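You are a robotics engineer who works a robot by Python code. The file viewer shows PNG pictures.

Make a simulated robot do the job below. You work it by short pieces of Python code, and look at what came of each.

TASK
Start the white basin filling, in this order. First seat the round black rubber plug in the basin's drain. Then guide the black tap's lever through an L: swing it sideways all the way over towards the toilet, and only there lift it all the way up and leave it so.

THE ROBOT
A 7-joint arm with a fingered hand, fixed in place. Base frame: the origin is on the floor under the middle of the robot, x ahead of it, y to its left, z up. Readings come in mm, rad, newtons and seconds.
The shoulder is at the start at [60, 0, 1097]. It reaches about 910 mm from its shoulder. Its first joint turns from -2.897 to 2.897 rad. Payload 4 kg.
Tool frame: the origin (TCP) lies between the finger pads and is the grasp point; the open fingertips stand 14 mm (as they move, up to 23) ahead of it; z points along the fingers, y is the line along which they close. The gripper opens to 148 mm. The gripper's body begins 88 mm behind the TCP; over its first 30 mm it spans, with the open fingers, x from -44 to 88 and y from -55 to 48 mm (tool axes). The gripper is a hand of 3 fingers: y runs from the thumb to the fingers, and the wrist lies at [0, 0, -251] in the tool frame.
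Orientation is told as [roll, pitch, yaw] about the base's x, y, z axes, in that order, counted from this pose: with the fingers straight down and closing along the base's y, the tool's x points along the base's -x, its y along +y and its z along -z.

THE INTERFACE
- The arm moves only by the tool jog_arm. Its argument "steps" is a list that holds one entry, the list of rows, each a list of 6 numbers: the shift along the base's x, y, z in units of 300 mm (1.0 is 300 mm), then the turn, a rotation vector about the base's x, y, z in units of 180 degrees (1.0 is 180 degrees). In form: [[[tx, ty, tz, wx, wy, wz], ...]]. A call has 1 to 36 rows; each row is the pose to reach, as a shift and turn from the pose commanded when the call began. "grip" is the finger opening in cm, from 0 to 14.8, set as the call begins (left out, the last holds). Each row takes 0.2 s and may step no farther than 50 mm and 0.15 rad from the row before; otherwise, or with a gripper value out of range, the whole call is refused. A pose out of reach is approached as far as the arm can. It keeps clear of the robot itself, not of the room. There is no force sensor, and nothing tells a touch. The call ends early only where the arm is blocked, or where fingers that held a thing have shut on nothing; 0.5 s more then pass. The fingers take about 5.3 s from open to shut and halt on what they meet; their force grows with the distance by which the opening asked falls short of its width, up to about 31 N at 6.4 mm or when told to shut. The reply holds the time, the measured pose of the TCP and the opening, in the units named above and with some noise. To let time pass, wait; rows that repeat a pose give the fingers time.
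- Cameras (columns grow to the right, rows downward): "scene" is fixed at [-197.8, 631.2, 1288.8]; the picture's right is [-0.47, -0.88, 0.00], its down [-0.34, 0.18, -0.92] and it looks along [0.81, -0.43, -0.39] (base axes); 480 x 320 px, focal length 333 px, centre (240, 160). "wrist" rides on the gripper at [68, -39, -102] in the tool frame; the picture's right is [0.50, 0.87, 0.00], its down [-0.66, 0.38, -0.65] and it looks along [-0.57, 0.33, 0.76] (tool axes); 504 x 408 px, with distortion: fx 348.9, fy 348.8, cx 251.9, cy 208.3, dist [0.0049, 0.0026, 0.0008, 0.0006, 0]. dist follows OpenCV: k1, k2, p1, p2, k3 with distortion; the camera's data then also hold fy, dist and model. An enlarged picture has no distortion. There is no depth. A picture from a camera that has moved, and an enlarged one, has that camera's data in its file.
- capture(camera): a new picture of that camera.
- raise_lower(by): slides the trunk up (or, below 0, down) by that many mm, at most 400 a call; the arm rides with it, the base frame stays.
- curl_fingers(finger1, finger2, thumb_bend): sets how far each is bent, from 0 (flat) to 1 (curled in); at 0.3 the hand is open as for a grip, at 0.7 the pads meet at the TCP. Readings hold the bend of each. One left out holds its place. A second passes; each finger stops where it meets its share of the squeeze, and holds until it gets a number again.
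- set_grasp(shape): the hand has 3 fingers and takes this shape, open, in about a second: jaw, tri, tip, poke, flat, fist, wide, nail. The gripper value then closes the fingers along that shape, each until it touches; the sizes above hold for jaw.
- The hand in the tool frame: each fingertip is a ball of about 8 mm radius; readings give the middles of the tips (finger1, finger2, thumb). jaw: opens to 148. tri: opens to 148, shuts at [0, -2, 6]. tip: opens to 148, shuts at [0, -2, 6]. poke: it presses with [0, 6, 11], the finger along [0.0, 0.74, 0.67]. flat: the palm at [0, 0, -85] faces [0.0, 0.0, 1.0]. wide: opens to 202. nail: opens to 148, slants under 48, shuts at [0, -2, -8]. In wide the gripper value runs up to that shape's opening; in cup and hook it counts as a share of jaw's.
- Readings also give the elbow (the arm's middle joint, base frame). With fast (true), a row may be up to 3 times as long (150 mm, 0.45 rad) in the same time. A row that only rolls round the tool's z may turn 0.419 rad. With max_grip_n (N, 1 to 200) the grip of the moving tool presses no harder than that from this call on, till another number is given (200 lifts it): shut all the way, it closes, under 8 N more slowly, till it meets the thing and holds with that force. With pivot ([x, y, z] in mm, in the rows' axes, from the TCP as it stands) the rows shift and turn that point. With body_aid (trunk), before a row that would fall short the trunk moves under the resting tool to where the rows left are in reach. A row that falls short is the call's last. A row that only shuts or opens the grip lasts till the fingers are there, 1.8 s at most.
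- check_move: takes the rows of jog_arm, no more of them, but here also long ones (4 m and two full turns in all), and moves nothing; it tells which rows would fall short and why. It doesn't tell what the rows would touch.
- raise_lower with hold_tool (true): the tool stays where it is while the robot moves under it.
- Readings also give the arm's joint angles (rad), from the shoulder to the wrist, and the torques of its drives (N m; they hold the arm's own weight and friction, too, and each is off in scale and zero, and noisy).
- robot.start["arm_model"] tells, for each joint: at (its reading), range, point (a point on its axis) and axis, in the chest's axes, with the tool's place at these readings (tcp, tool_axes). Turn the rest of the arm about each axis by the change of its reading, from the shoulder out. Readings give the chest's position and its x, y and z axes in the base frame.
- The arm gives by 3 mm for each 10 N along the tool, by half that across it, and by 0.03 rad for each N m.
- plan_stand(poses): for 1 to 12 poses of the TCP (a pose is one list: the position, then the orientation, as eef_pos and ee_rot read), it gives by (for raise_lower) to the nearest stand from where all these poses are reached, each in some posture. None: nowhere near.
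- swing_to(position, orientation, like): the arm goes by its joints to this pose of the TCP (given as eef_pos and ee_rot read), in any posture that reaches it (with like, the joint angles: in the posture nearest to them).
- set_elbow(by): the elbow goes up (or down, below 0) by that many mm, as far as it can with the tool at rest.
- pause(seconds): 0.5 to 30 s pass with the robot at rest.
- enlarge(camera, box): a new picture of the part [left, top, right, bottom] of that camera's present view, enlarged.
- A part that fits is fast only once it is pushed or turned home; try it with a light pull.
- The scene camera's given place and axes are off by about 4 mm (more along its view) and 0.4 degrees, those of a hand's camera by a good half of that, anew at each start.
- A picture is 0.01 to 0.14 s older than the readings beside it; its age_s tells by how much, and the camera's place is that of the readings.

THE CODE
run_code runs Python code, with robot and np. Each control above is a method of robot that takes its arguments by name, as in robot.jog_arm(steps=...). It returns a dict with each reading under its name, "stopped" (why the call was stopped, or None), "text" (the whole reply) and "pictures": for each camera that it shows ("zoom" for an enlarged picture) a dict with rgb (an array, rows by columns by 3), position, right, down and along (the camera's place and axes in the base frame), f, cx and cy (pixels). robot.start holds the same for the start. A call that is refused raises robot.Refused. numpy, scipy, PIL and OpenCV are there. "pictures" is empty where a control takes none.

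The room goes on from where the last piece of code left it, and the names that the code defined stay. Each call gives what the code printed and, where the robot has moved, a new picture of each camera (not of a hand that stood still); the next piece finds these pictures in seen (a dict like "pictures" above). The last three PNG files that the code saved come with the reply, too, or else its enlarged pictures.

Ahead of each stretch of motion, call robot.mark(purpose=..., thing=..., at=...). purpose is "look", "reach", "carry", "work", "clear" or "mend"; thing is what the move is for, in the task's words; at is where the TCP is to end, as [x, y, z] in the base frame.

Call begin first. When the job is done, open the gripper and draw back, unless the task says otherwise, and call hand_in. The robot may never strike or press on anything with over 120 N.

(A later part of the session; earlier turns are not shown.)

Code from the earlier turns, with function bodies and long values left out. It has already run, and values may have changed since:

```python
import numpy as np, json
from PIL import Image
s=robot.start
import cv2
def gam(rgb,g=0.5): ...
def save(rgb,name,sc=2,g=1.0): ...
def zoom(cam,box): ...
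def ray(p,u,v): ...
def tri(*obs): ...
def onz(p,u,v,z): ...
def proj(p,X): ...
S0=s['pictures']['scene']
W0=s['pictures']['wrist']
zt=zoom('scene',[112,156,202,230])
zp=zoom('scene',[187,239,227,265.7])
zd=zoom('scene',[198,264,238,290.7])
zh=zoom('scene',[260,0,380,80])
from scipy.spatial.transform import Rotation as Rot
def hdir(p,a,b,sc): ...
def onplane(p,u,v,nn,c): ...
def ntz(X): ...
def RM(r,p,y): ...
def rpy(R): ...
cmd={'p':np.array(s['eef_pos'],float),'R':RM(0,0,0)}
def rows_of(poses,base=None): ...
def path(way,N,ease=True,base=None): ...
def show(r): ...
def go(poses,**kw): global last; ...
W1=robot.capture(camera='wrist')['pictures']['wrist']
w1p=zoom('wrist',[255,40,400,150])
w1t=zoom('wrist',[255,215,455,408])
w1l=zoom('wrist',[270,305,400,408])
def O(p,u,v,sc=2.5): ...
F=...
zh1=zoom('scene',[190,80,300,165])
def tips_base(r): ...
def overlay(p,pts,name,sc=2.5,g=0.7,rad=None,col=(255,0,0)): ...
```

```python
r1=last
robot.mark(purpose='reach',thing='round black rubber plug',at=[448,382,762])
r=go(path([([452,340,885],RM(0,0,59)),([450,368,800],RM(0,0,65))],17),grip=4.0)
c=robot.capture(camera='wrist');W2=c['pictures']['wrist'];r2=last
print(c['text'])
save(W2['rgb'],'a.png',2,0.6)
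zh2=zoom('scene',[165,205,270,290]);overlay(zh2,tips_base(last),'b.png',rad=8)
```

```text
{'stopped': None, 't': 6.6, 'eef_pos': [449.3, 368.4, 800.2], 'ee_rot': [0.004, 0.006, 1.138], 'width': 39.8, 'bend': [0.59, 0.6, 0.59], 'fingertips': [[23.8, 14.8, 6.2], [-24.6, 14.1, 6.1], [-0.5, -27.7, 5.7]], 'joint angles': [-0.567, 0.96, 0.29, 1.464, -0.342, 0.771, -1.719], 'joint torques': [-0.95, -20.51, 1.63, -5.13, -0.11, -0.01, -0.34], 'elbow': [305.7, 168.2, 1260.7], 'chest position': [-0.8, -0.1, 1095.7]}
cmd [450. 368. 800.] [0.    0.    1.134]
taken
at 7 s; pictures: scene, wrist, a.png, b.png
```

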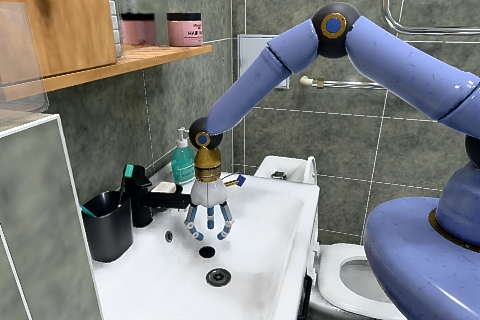

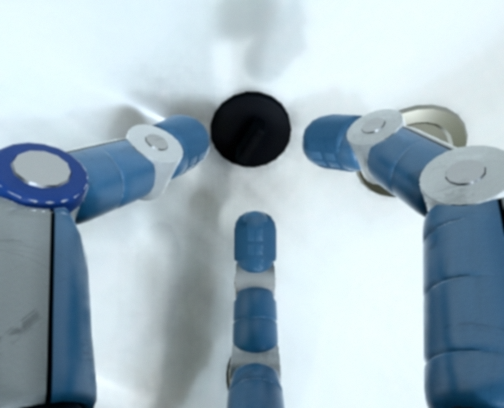

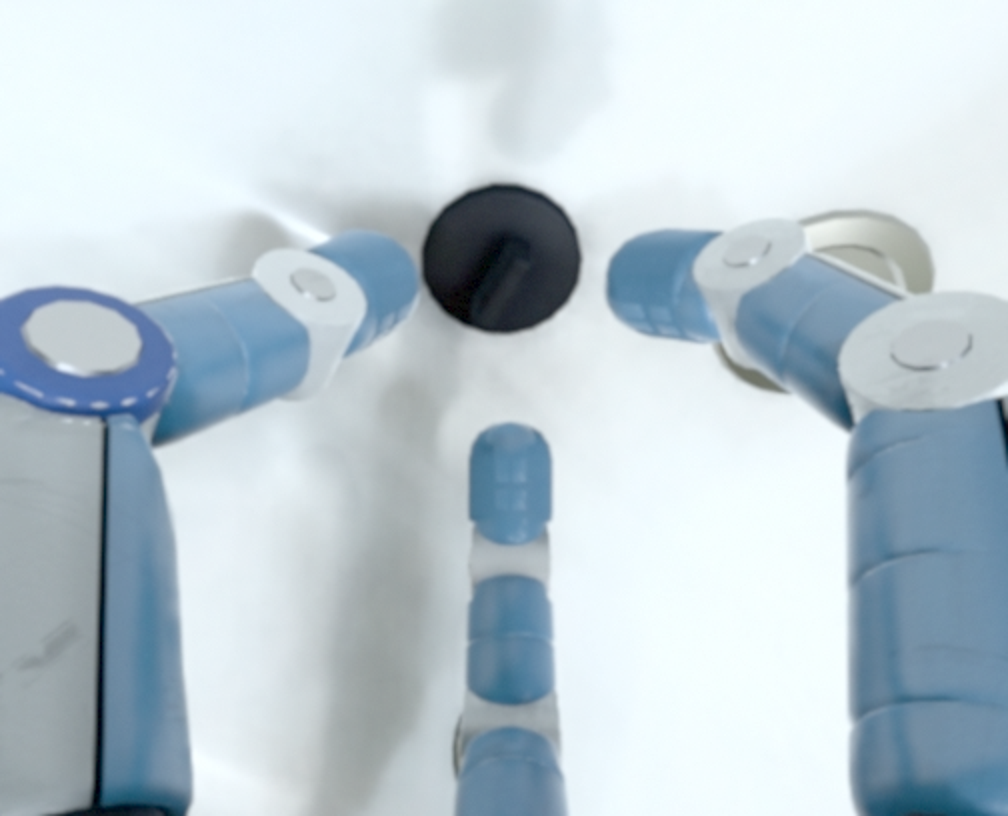

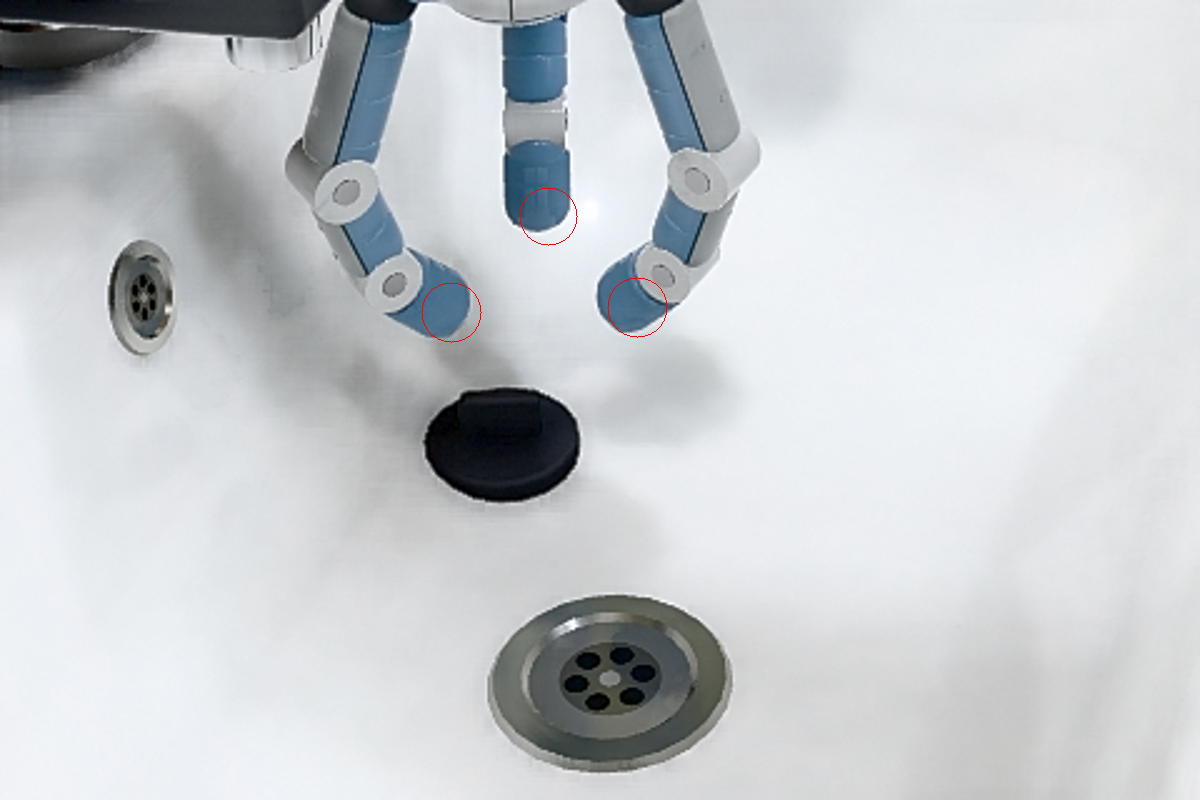

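```python
w2p=zoom('wrist',[195,82,311,176]);save(w2p['rgb'],'a.png',2.5,0.42)
w2f=zoom('wrist',[135,80,375,275]);overlay(w2f,tips_base(last),'b.png',rad=8)
zh2b=zoom('scene',[185,214,245,262]);overlay(zh2b,tips_base(last),'c.png',rad=8,g=0.55)
for p in (W2,w2p,w2f): print(p['position'],p['along'],p['right'])
```

```text
[456.1 291.9 903. ] [-0.0626  0.6496 -0.7578] [-0.996  -0.0891  0.0058]
[456.1 291.9 903. ] [-0.0626  0.6496 -0.7578] [-0.996  -0.0891  0.0058]
[456.1 291.9 903. ] [-0.0626  0.6496 -0.7578] [-0.996  -0.0891  0.0058]
at 7 s; pictures: a.png, b.png, c.png
```

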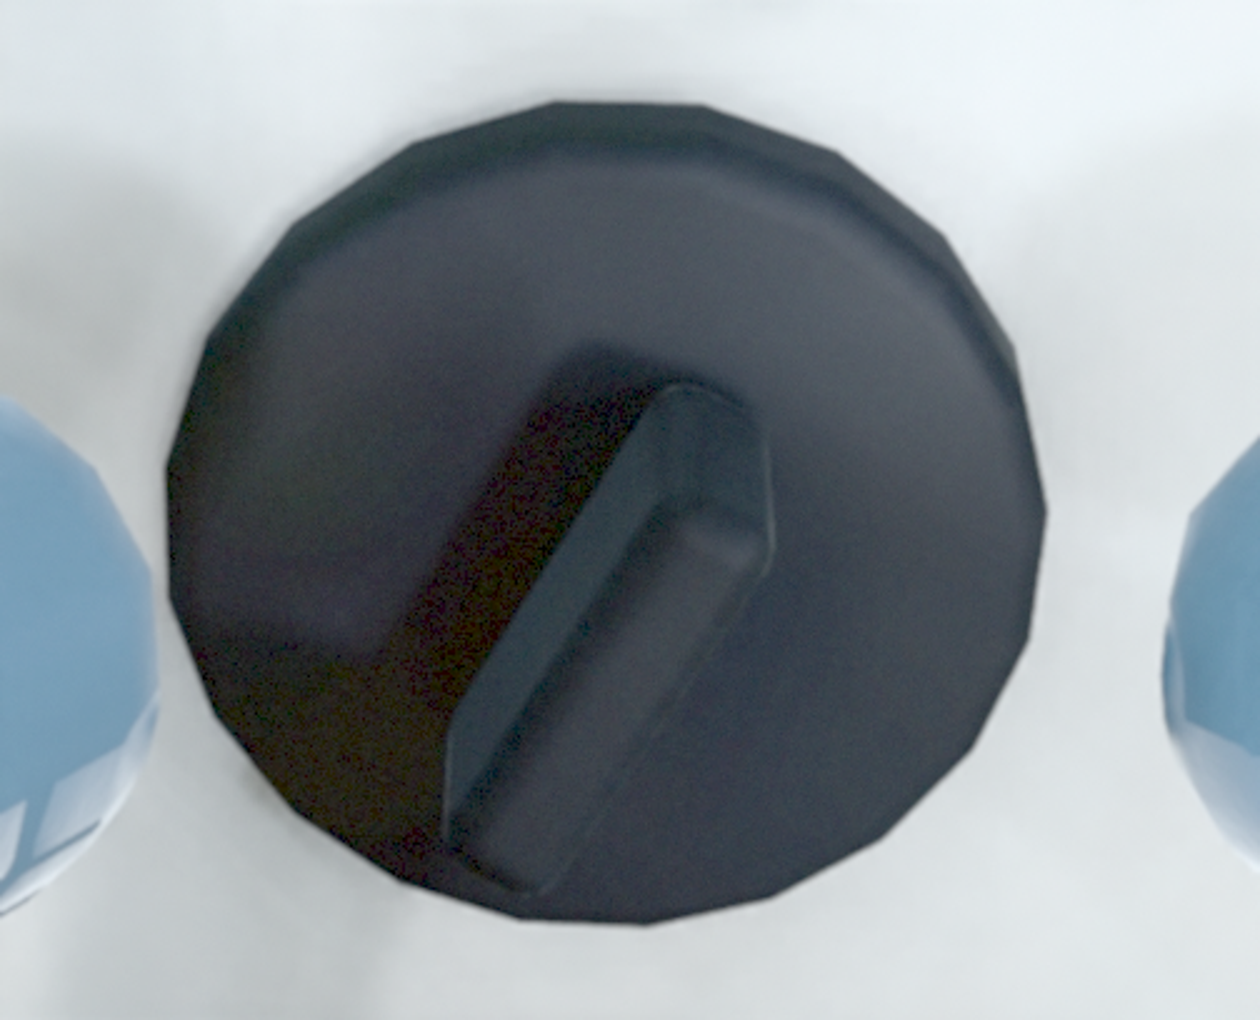

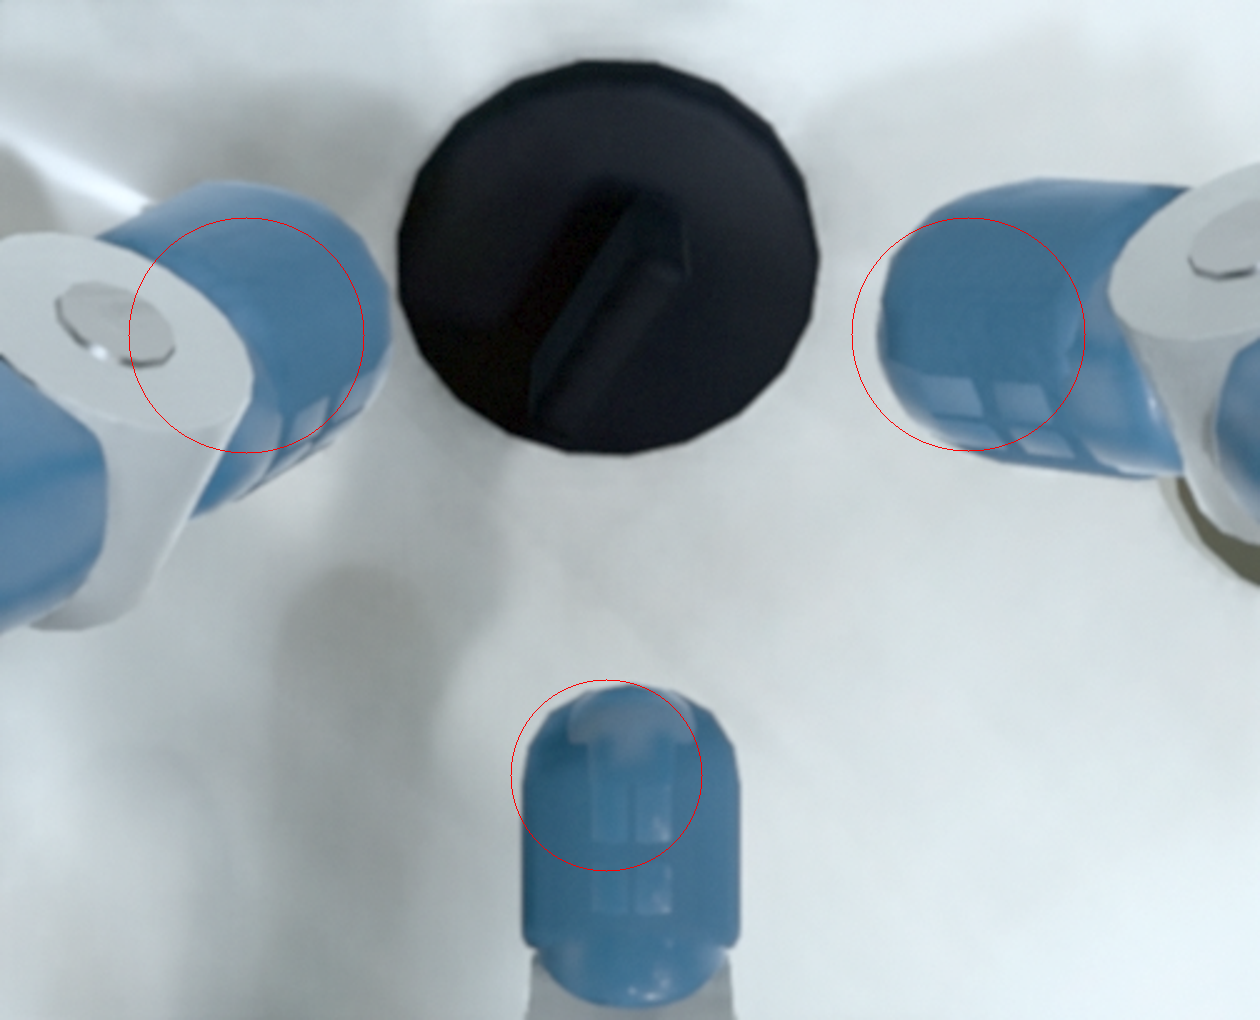

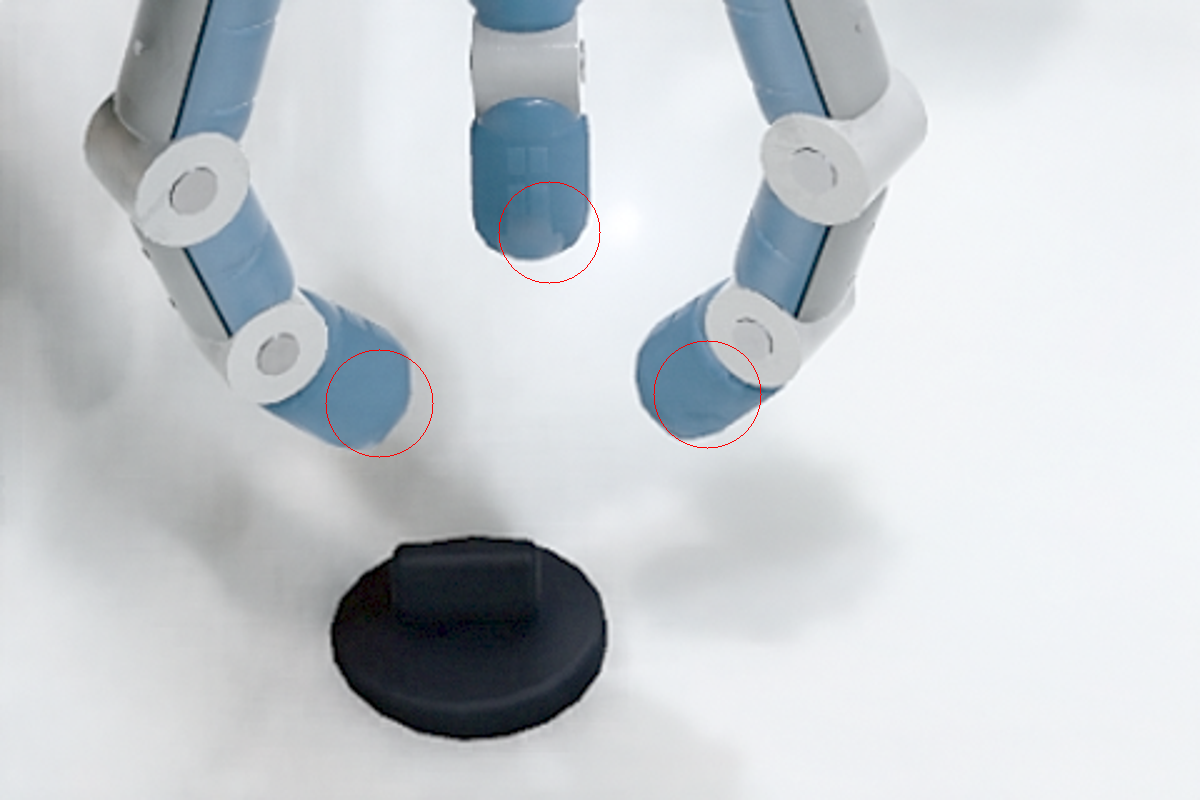

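```python
from scipy.optimize import least_squares
def is_scene(p): return abs(p['position'][0]+197.8)<0.2 and abs(p['position'][2]-1288.8)<0.2
def corr(p,x):
    q=dict(p);v=x[:6] if is_scene(p) else x[6:12]
    A=np.c_[p['right'],p['down'],p['along']]
    q['position']=p['position']+A@v[:3];B=A@Rot.from_rotvec(v[3:]/1000).as_matrix()
    q['right'],q['down'],q['along']=B.T;return q
def res(o,X,x):
    q=corr(o[0],x);oo,d=ray(q,o[1],o[2]);v=X-oo;e=v-d*(v@d)
    return np.array([e@q['right'],e@q['down']]),np.linalg.norm(v)
known=[]
for p,rr,uv,sg in ((w2f,r2,[(995,324),(631,777),(272,322)],0.5),(zh2b,r2,[(690,381),(358,392),(530,209)],0.7),(zh1,r1,[(802,696),(234,616),(672,498)],1.),(zh,s,[(608,723),(271,656),(784,658)],1.)):
    for X,u in zip(tips_base(rr),uv): known.append((O(p,*u),X,sg))
F['tabA']=(O(zp,714,238),O(w1p,262,563),O(w2p,718,538))
F['tabB']=(O(zp,484,243),O(w1p,236,700),O(w2p,505,855))
F['plugtop']=(O(zp,602,372),O(w1p,243,586),O(w2p,606,535))
F['collar']=(O(S0,456,358),O(W0,893,520,2));F['flush']=(O(S0,697,435),O(W0,405,180,2))
SG=dict(collar=3,flush=3,brush=1.5,overflow=1.5,cap=1.2)
def BA():
    names=list(F);X0=[tri(*F[k])[0] for k in names]
    def f(x):
        out=[x[:12]/np.array([4,4,7,7,7,7,2.2,2.2,3,4,4,4])]
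        for o,X,sg in known: out.append(res(o,X,x)[0]/sg)
        for i,k in enumerate(names):
            for o in F[k]:
                e,d=res(o,x[12+3*i:15+3*i],x);out.append(e/(SG.get(k,0.5 if is_scene(o[0]) else 0.3+d*0.002)))
        return np.concatenate(out)
    sol=least_squares(f,np.r_[np.zeros(12),np.ravel(X0)])
    print(sol.x[:12].round(1),sol.cost,len(sol.fun))
    P={k:sol.x[12+3*i:15+3*i] for i,k in enumerate(names)}
    for k in P: print(k,P[k].round(1),ntz(P[k]),[res(o,P[k],sol.x)[0].round(1).tolist() for o in F[k]])
    print([res(o,X,sol.x)[0].round(1).tolist() for o,X,sg in known])
    return sol.x[:12],P
CX,P=BA()
def contour(p,seed,thr=110):
    g=p['rgb'].max(2);m=(g<thr).astype(np.uint8);nl,lab=cv2.connectedComponents(m);m=(lab==lab[int(seed[1]),int(seed[0])]).astype(np.uint8)
    c=max(cv2.findContours(m,cv2.RETR_EXTERNAL,cv2.CHAIN_APPROX_NONE)[0],key=len)[:,0,:].astype(float)+0.5;return c
ang=np.linspace(0,2*np.pi,48,endpoint=False);D=np.c_[np.cos(ang),np.sin(ang)]
def circ(C,N,rad,k=120):
    N=N/np.linalg.norm(N);e1=np.cross([0,1,0],N);e1/=np.linalg.norm(e1);e2=np.cross(N,e1);a=np.linspace(0,2*np.pi,k,endpoint=False)
    return C+rad*(np.outer(np.cos(a),e1)+np.outer(np.sin(a),e2))
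views=[(zp,(240,170)),(w1p,(97,200)),(w2p,(240,120))]
sup=[(contour(p,sd)@D.T).max(0)+0.5 for p,sd in views]
def fp(x):
    N=np.array([x[3],x[4],1.]);N/=np.linalg.norm(N);pts=np.r_[circ(x[:3],N,x[5]),circ(x[:3]-N*x[7],N,x[6])];out=[]
    for i,((p,sd),h) in enumerate(zip(views,sup)):
        q=corr(p,CX);k=np.linalg.norm(x[:3]-q['position'])/q['f'];uv=proj(q,pts)+x[8+2*i:10+2*i]/k
        out.append(((uv@D.T).max(0)-h)*k/0.3)
    out.append(x[8:]/0.5);return np.concatenate(out)
sol=least_squares(fp,np.r_[P['plugtop'],0,0,21,20,5,np.zeros(6)]);print(sol.x.round(3),sol.cost)
```

```text
[-0.4 -2.5 13.6 -9.1  2.9 -0.3 -2.1  0.9  1.4  4.2  1.3 -1.8] 11.3973148550475 98
drain [360.7 389.1 737.4] [530.2 -20.1 737.4] [[-0.0, -0.0], [0.0, -0.1]]
tabA [446.  370.8 756.5] [577.5  53.2 756.5] [[-0.1, -0.0], [0.5, -0.4], [-0.1, -0.0]]
tabB [454.1 387.8 756.5] [595.3  46.8 756.5] [[0.2, 0.1], [0.3, -0.2], [-0.3, 0.3]]
plugtop [450.3 379.2 742.5] [586.5  50.3 742.5] [[0.3, 0.2], [-0.1, -0.3], [-0.4, 0.6]]
lev_r [412.4 504.3 982.5] [648.2 -64.9 982.5] [[-0.0, -0.0], [0.0, -0.0]]
lev_l [410.6 524.5 983. ] [661.2 -80.6 983. ] [[0.0, 0.0], [-0.0, 0.2]]
root_r [475.7 508.4 983.2] [695.8 -23.1 983.2] [[-0.0, -0.0], [0.1, -0.2]]
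cap [492.2 521.6 981.2] [716.9 -20.8 981.2] [[-0.2, -0.3], [0.1, -0.3]]
sp_r [417.7 424.9 934.5] [595.8  -5.1 934.5] [[-0.2, -0.1], [0.2, -0.6]]
sp_l [398.2 446.2 933.7] [597.1 -34.  933.7] [[-0.1, -0.1], [0.1, -0.3]]
brush [ 467.5  531.7 1004.5] [ 706.6  -45.4 1004.5] [[0.2, 0.4], [-0.1, 0.4]]
overflow [445.  472.7 823.8] [648.9 -19.5 823.8] [[0.2, 0.1], [-0.1, 0.2]]
collar [646.2 361.1 964.6] [712.3 201.6 964.6] [[0.1, 0.2], [0.1, 0.2]]
flush [680.3   7.6 775.9] [486.4 475.7 775.9] [[1.1, 0.5], [0.4, 1.3]]
[[0.4, 0.1], [-0.2, -0.3], [-0.1, 0.2], [-0.2, -0.3], [-0.4, -0.5], [-0.2, 0.7], [-0.4, -0.3], [1.2, 0.5], [0.3, -0.5], [-0.7, 0.1], [1.2, 0.1], [-1.0, 0.2]]
[ 4.49962e+02  3.79107e+02  7.43571e+02 -8.10000e-02 -1.90000e-02
  2.07760e+01  2.06990e+01  3.02100e+00 -2.60000e-02  1.02300e+00
  2.30000e-02  2.51000e-01  5.20000e-02 -1.50000e-02] 44.452519189130925
at 7 s; pictures: none, as the robot has not moved
```

```python
robot.mark(purpose='reach',thing='round black rubber plug',at=[447,381,758.5])
r=go(path([([447.6,379.5,778],RM(0,0,64.5)),([447.2,380.6,758.6],RM(0,0,64.5))],6),grip=2.6)
r3=last
w3=zoom('wrist',[165,105,345,251]);save(w3['rgb'],'a.png',2.5,0.5)
z3=zoom('scene',[183,232,231,264]);save(z3['rgb'],'b.png',2.5,0.5)
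```

```text
{'stopped': None, 't': 8.2, 'eef_pos': [446.9, 381.3, 759.3], 'ee_rot': [0.004, -0.004, 1.128], 'width': 25.8, 'bend': [0.63, 0.63, 0.63], 'fingertips': [[18.0, 10.0, 5.7], [-18.4, 10.9, 6.1], [-0.2, -20.8, 5.7]], 'joint angles': [-0.6, 1.058, 0.272, 1.414, -0.358, 0.717, -1.688], 'joint torques': [-0.41, -20.88, 1.4, -4.94, -0.16, 0.05, -0.34], 'elbow': [312.6, 182.7, 1233.9], 'chest position': [-0.7, 0.0, 1095.7]}
cmd [447.2 380.6 758.6] [0.    0.    1.126]
at 8 s; pictures: scene, wrist, a.png, b.png
```

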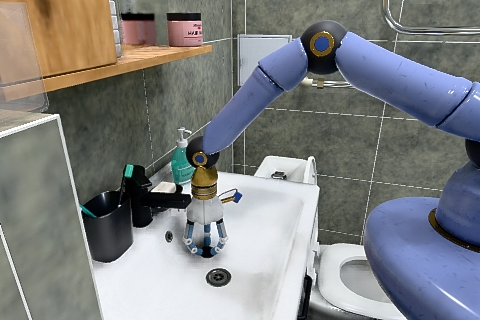

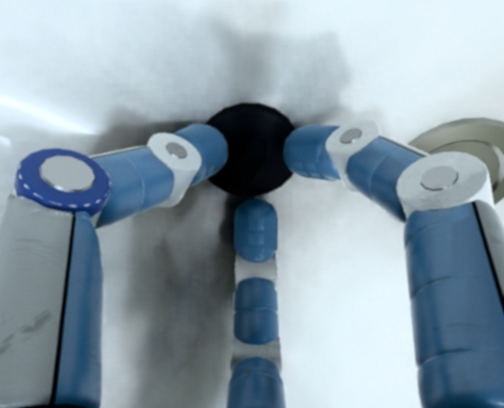

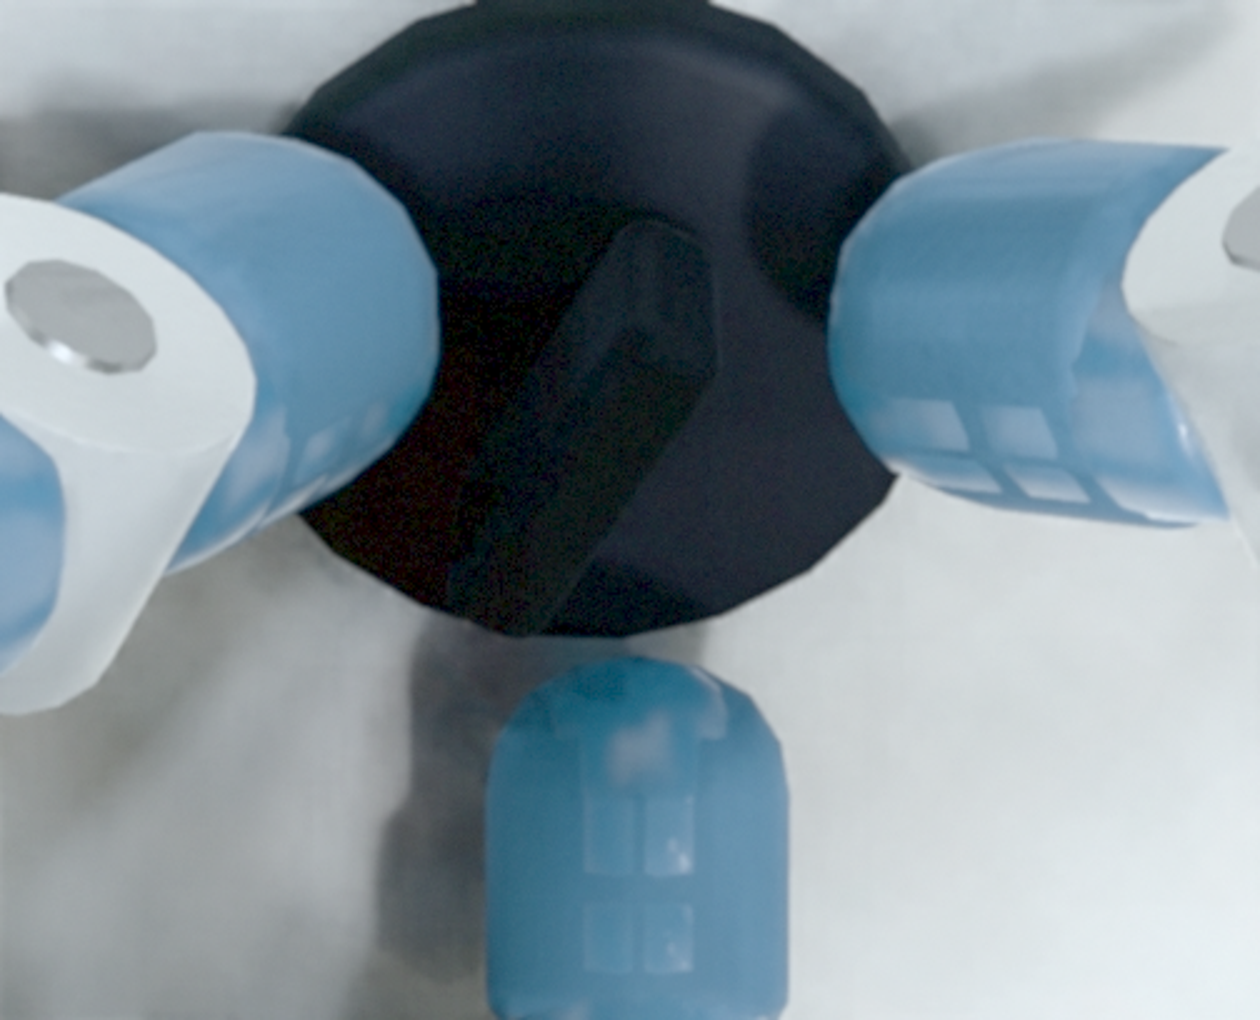

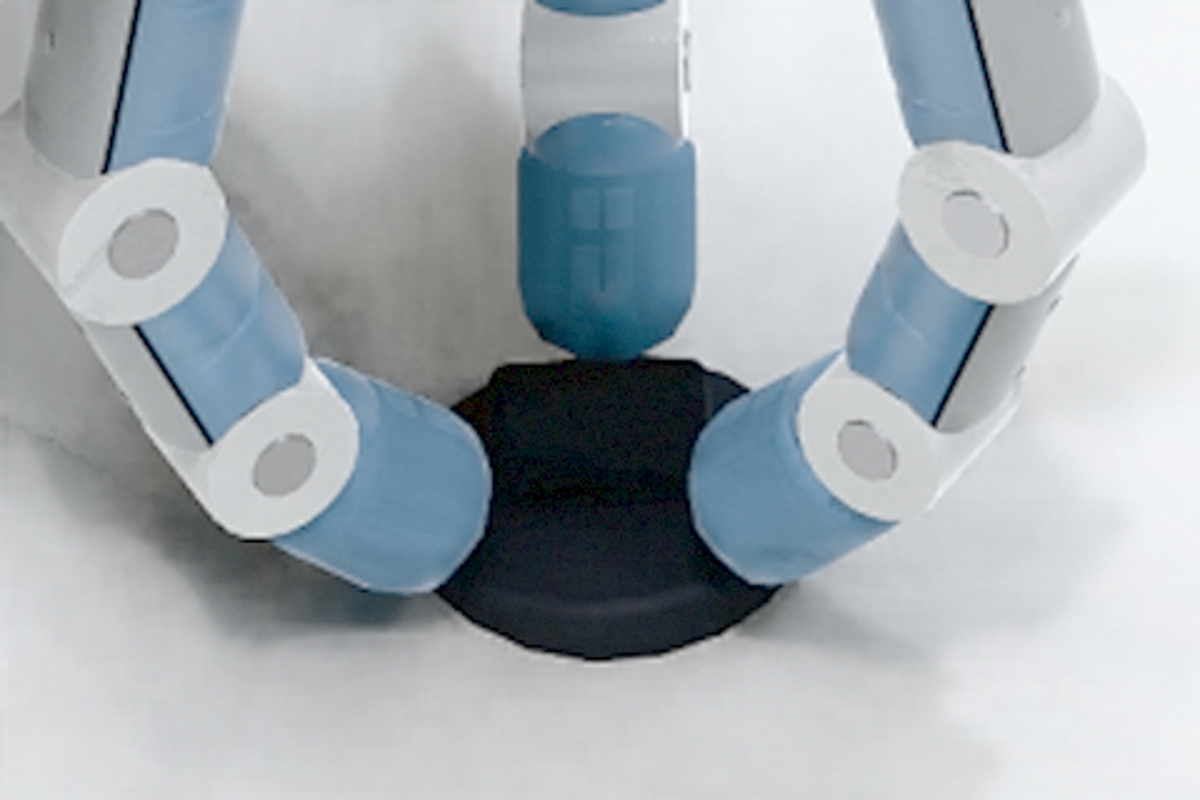

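```python
p=np.array([447.2,380.5,757.6])
r=go([(p,cmd['R'])]*5,grip=0,max_grip_n=16)
r4=last
w4=zoom('wrist',[165,90,345,236]);save(w4['rgb'],'a.png',2.5,0.45)
z4=zoom('scene',[183,232,231,264]);save(z4['rgb'],'b.png',2.5,0.45)
```

```text
{'stopped': None, 't': 9.7, 'eef_pos': [447.3, 381.2, 758.8], 'ee_rot': [0.004, -0.004, 1.128], 'width': 8.5, 'bend': [0.7, 0.71, 0.68], 'fingertips': [[6.2, 5.8, 3.6], [-5.9, 5.8, 4.0], [-0.2, -10.9, 5.3]], 'joint angles': [-0.602, 1.061, 0.272, 1.412, -0.36, 0.716, -1.688], 'joint torques': [-0.45, -21.14, 1.6, -4.76, -0.1, 0.0, -0.37], 'elbow': [312.5, 183.7, 1231.2], 'chest position': [-0.8, -0.1, 1095.6]}
cmd [447.2 380.5 757.6] [0.    0.    1.126]
at 10 s; pictures: scene, wrist, a.png, b.png
```

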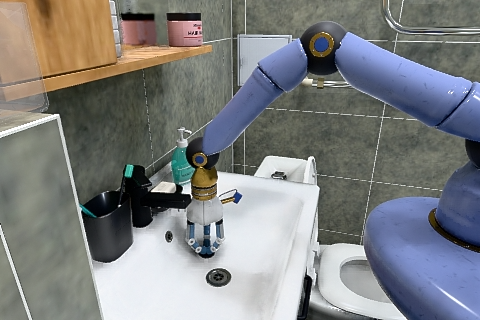

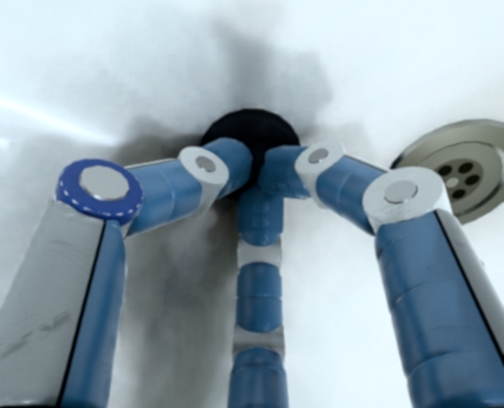

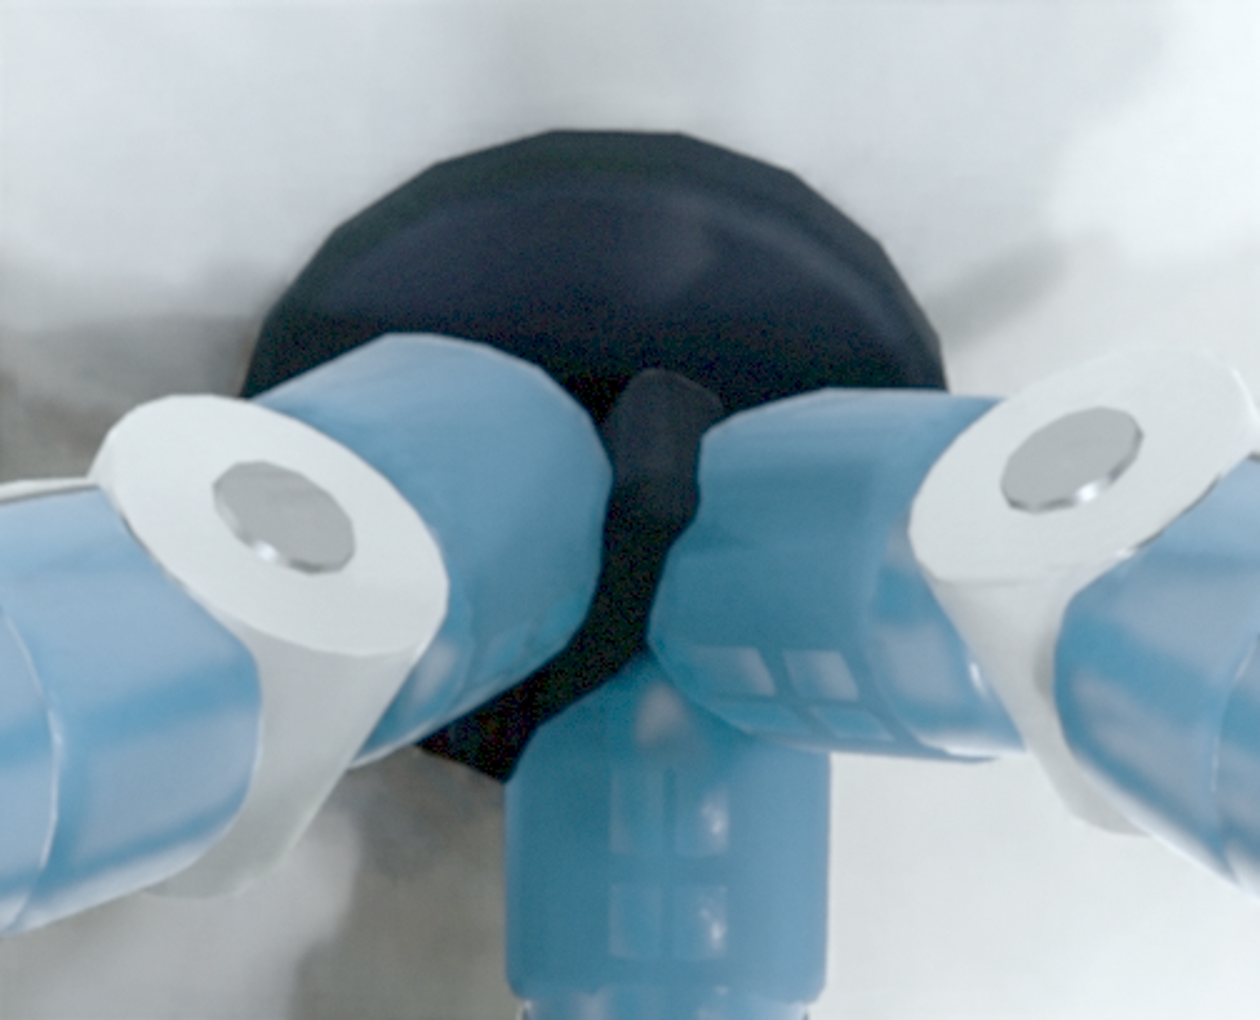

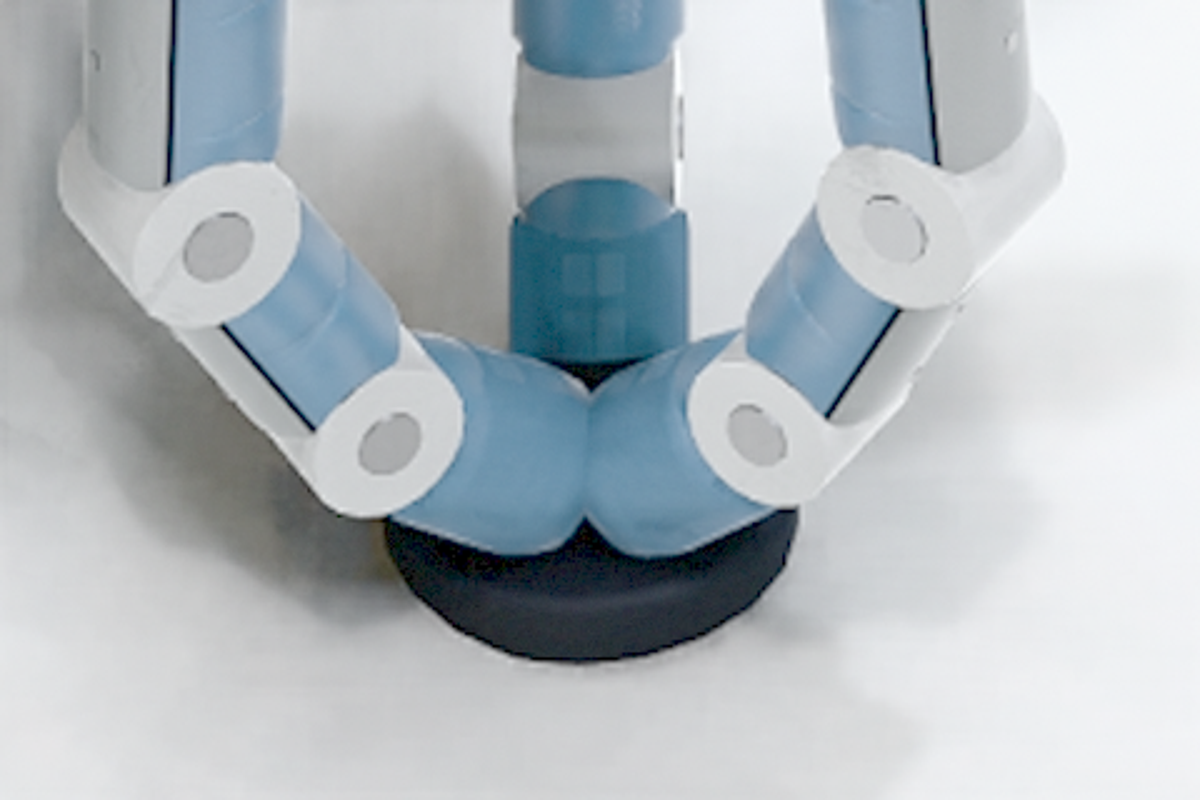

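```python
w4d=zoom('wrist',[384,115,504,228]);save(w4d['rgb'],'a.png',2.5,0.8)
robot.mark(purpose='carry',thing='round black rubber plug',at=[358.3,390.3,758])
R=cmd['R']
r=go(path([([444,377,776],R),([425,360,783],R),([385,360,783],R),([358.3,389.3,776],R)],12))
r5=last
w5=zoom('wrist',[145,40,365,218]);save(w5['rgb'],'b.png',2.5,0.55)
z5=zoom('scene',[190,255,244,291]);save(z5['rgb'],'c.png',2.5,0.55)
```

```text
{'stopped': None, 't': 12.6, 'eef_pos': [358.0, 389.7, 776.0], 'ee_rot': [0.004, 0.003, 1.127], 'width': 8.4, 'bend': [0.7, 0.71, 0.68], 'fingertips': [[6.2, 5.8, 3.6], [-5.8, 6.5, 2.1], [-0.2, -10.9, 5.3]], 'joint angles': [-0.724, 0.913, 0.264, 1.672, -0.367, 0.609, -1.506], 'joint torques': [-0.54, -19.74, 1.75, -4.58, -0.1, 0.05, -0.37], 'elbow': [267.4, 198.7, 1272.5], 'chest position': [-0.8, -0.1, 1095.7]}
cmd [358.3 389.3 776. ] [0.    0.    1.126]
at 13 s; pictures: scene, wrist, a.png, b.png, c.png
```

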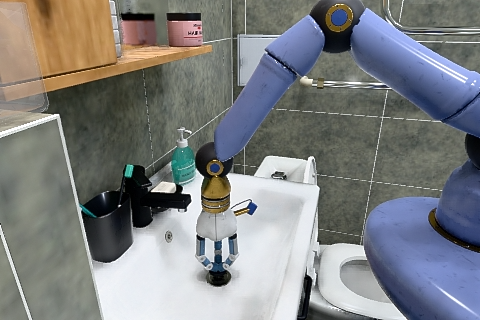

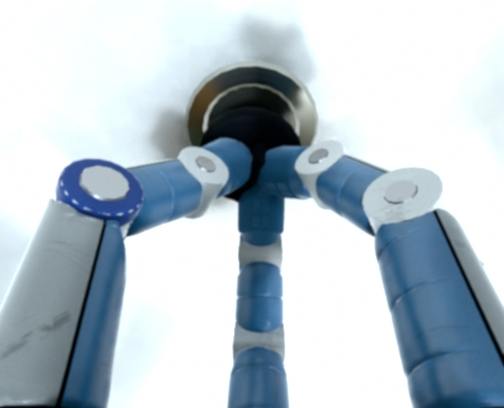

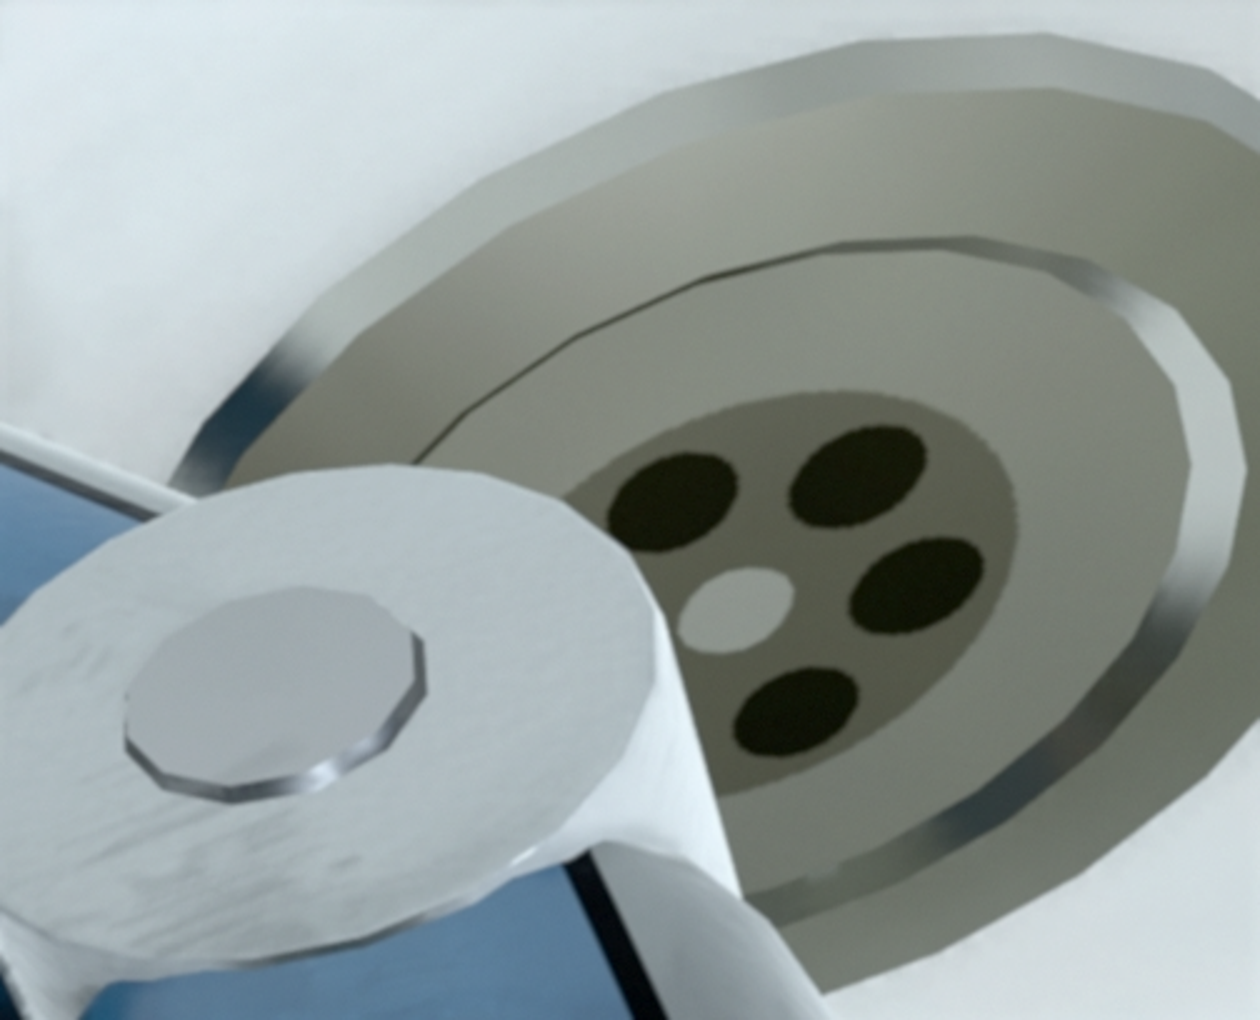

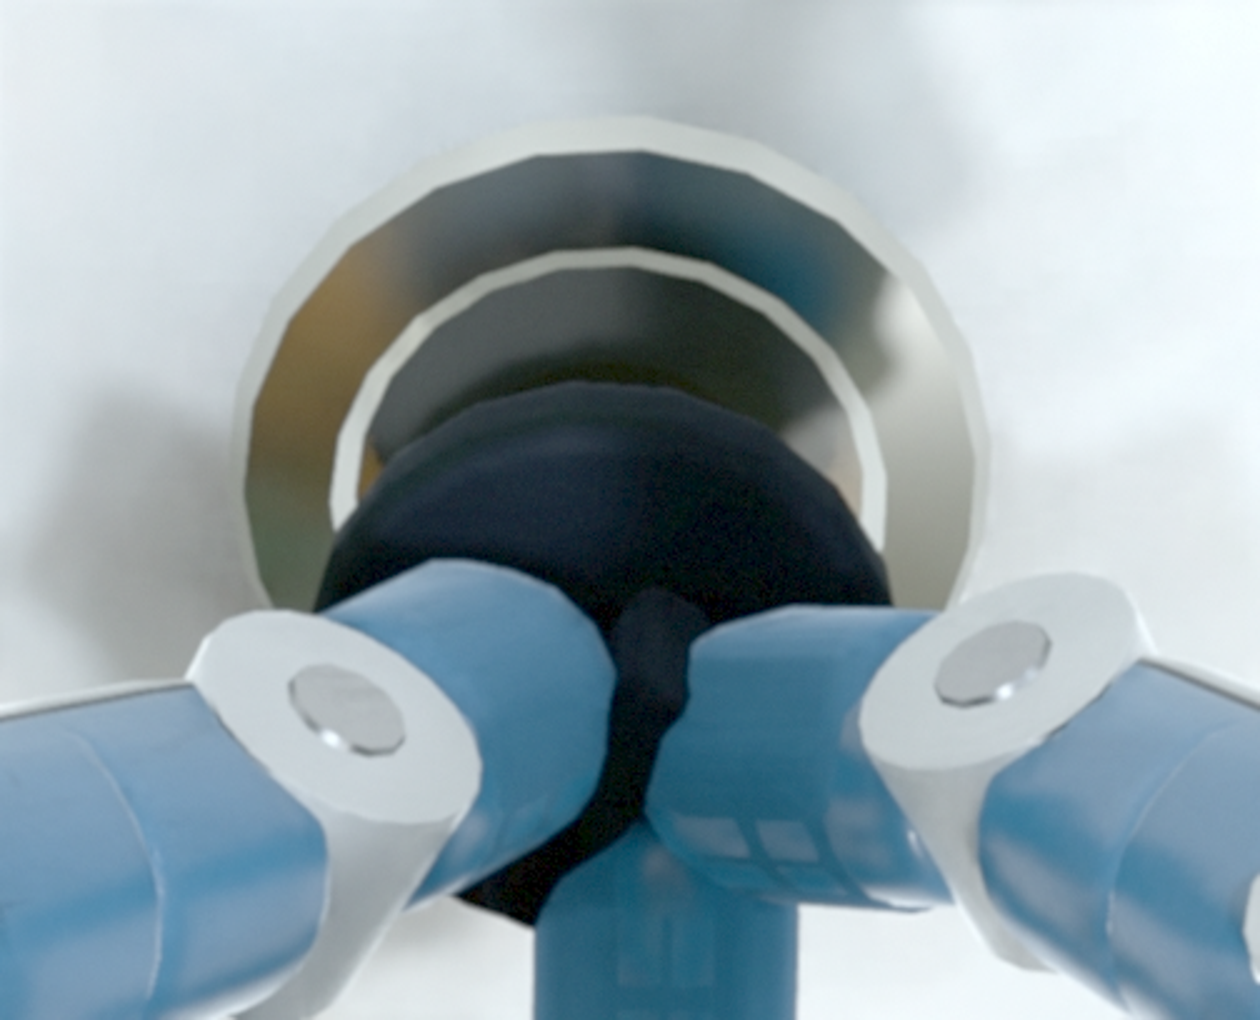

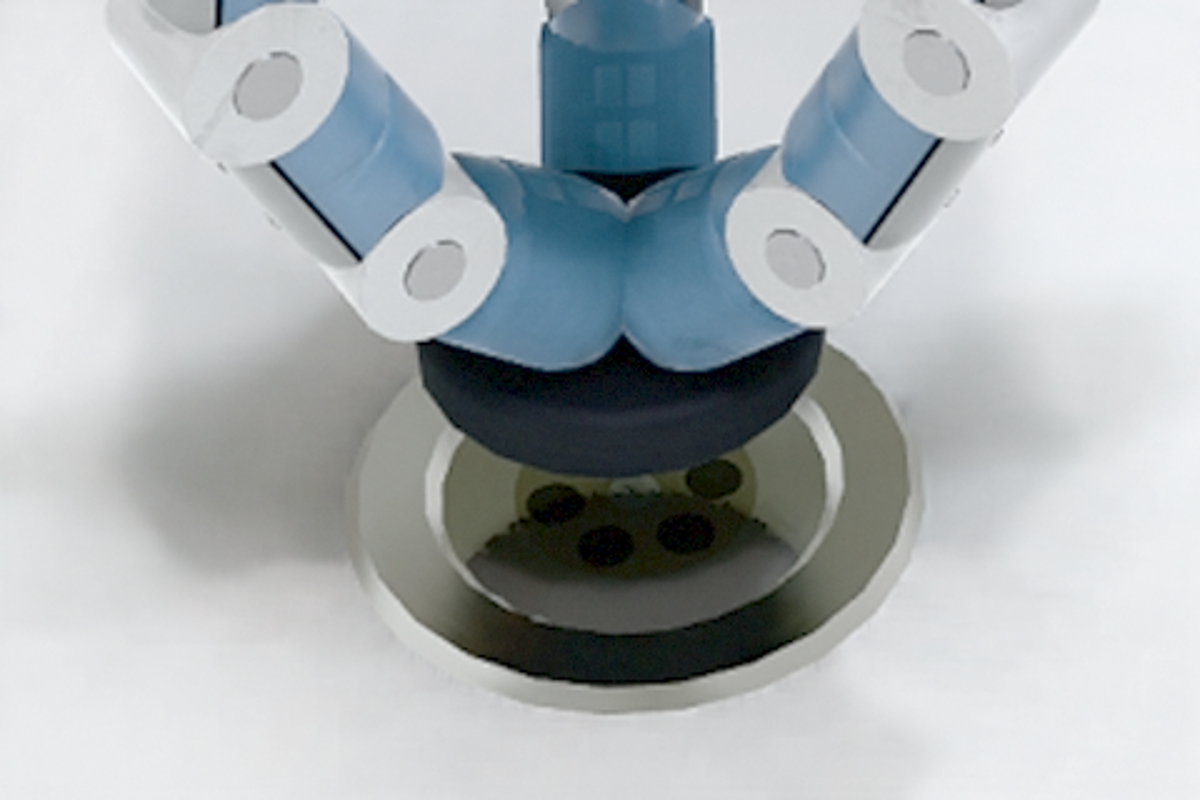

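```python
F['drain']=(O(zd,617,392),O(w1p,937,433),O(w4d,736,610))
CX,P=BA()
def fitcirc(obs,x0,rad=None,tilt=False):
    def f(x):
        out=[];N=np.array([x[4],x[5],1.]);N/=np.linalg.norm(N)
        for p,pts in obs:
            q=corr(p,CX)
            for u,v in pts:
                X=onplane(q,u/2.5,v/2.5,N,x[:3]@N);out.append(np.linalg.norm(X-x[:3])-x[3])
        out+= [x[4]*(3 if tilt else 1e3),x[5]*(3 if tilt else 1e3)]
        if rad: out.append((x[3]-rad)*10)
        return out
    so=least_squares(f,np.r_[x0,0,0]);return so.x.round(3),np.std(so.fun).round(2)
dr5=[(w5,[(330,500),(337,432),(365,370),(412,316),(478,274),(553,251),(635,247),(713,264),(783,298),(838,348),(874,408),(887,475)]),(z5,[(424,485),(428,527),(452,570),(560,628),(620,634),(680,629),(735,611),(815,548),(843,470),(838,432)])]
print('drain inner',fitcirc(dr5,[360,389,739,22]))
dr5o=[(w5,[(243,495),(252,407),(288,322),(350,247),(437,188),(537,156),(643,151),(748,173),(838,221),(975,460)]),(z5,[(358,470),(362,530),(385,587),(425,633),(480,663),(545,681),(620,687),(700,678),(770,655),(835,615),(880,570),(908,510),(908,450)])]
print('drain outer',fitcirc(dr5o,[360,389,739,30]))
pl5=[(w5,[(365,490),(412,443),(490,402),(570,382),(667,387),(765,424),(838,484)]),(z5,[(440,417),(478,447),(520,464),(570,474),(620,476),(665,471),(710,458),(750,440),(787,413)])]
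print('plug bottom',fitcirc(pl5,[360,389,755,20.5]),fitcirc(pl5,[360,389,755,20.5],tilt=True))
pl4=[(w4,[(262,330),(328,235),(435,163),(555,130),(680,133),(793,171),(880,243),(940,355)]),(z4,[(395,570),(430,610),(475,639),(525,656),(580,661),(640,657),(700,638),(750,606),(785,565)])]
print('plug bottom at grasp',fitcirc(pl4,[450,380,736,20.5]),fitcirc(pl4,[450,380,736,20.5],tilt=True))
ps=[robot.capture(camera='wrist') for i in range(4)]
for c in ps: print(c.get('eef_pos'),c['pictures']['wrist']['position'])
```

```text
[-0.4 -2.6 13.5 -9.2  2.9 -0.3 -2.   0.9  1.1  4.4  0.4 -2.4] 12.091899260685121 100
drain [361.6 388.7 736.2] [530.6 -19.2 736.2] [[-0.0, 0.1], [-1.0, -0.4], [0.3, 0.2]]
tabA [446.1 370.8 756.4] [577.6  53.2 756.4] [[-0.1, -0.0], [0.7, -0.3], [-0.2, -0.1]]
tabB [454.2 387.8 756.4] [595.4  46.9 756.4] [[0.2, 0.1], [0.5, -0.2], [-0.4, 0.2]]
plugtop [450.4 379.2 742.4] [586.6  50.4 742.4] [[0.3, 0.1], [0.1, -0.3], [-0.5, 0.6]]
lev_r [412.5 504.3 982.5] [648.3 -65.  982.5] [[-0.0, -0.0], [0.0, -0.0]]
lev_l [410.6 524.5 982.9] [661.2 -80.6 982.9] [[0.0, 0.0], [-0.0, 0.2]]
root_r [475.7 508.4 983.2] [695.9 -23.1 983.2] [[-0.0, -0.1], [0.1, -0.3]]
cap [492.3 521.7 981.2] [717.  -20.8 981.2] [[-0.2, -0.3], [0.1, -0.4]]
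sp_r [417.7 424.9 934.4] [595.9  -5.1 934.4] [[-0.2, -0.1], [0.2, -0.6]]
sp_l [398.2 446.2 933.6] [597.1 -33.9 933.6] [[-0.1, -0.1], [0.1, -0.3]]
brush [ 467.5  531.8 1004.5] [ 706.6  -45.4 1004.5] [[0.2, 0.3], [-0.1, 0.4]]
overflow [445.2 472.7 823.6] [649.  -19.4 823.6] [[0.2, 0.1], [-0.1, 0.2]]
collar [646.3 361.  964.4] [712.3 201.7 964.4] [[0.2, 0.3], [0.1, 0.3]]
flush [680.7   7.2 775.5] [486.4 476.2 775.5] [[1.2, 0.6], [0.4, 1.4]]
[[0.4, 0.1], [-0.2, -0.4], [0.0, 0.3], [-0.1, -0.3], [-0.4, -0.6], [-0.2, 0.7], [-0.4, -0.3], [1.3, 0.5], [0.3, -0.5], [-0.8, 0.1], [1.2, 0.1], [-1.1, 0.2]]
drain inner (array([361.044, 388.857, 738.461,  21.774,   0.   ,   0.   ]), np.float64(0.19))
drain outer (array([360.933, 389.041, 738.149,  28.472,   0.   ,   0.   ]), np.float64(0.15))
plug bottom (array([361.326, 389.88 , 758.839,  21.634,   0.   ,  -0.   ]), np.float64(0.18)) (array([ 3.60825e+02,  3.89931e+02,  7.57093e+02,  2.09550e+01,
        7.70000e-02, -1.80000e-02]), np.float64(0.08))
plug bottom at grasp (array([450.38 , 380.516, 737.767,  20.064,  -0.   ,  -0.   ]), np.float64(0.27)) (array([ 4.50789e+02,  3.80926e+02,  7.39109e+02,  2.05660e+01,
       -8.00000e-02, -3.80000e-02]), np.float64(0.11))
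None [365.3 312.8 878.9]
None [365.3 312.8 878.9]
None [365.3 312.8 878.9]
None [365.3 312.8 878.9]
at 13 s; pictures: none, as the robot has not moved
```

```python
r=go(path([([358.2,388.7,757.5],R)],5))
r6=last
w6=zoom('wrist',[145,60,365,238]);save(w6['rgb'],'b.png',2.5,0.55)
z6=zoom('scene',[190,255,244,291]);save(z6['rgb'],'c.png',2.5,0.55)
```

```text
{'stopped': None, 't': 13.8, 'eef_pos': [357.5, 388.9, 757.9], 'ee_rot': [0.001, 0.005, 1.128], 'width': 8.2, 'bend': [0.71, 0.71, 0.68], 'fingertips': [[6.2, 5.8, 3.6], [-7.2, 5.4, 4.2], [-0.2, -10.9, 5.3]], 'joint angles': [-0.733, 0.951, 0.251, 1.667, -0.379, 0.576, -1.497], 'joint torques': [-0.64, -19.76, 1.23, -4.54, -0.16, 0.0, -0.38], 'elbow': [273.8, 203.7, 1258.8], 'chest position': [-0.8, 0.0, 1095.7]}
cmd [358.2 388.7 757.5] [0.    0.    1.126]
at 14 s; pictures: scene, wrist, b.png, c.png
```

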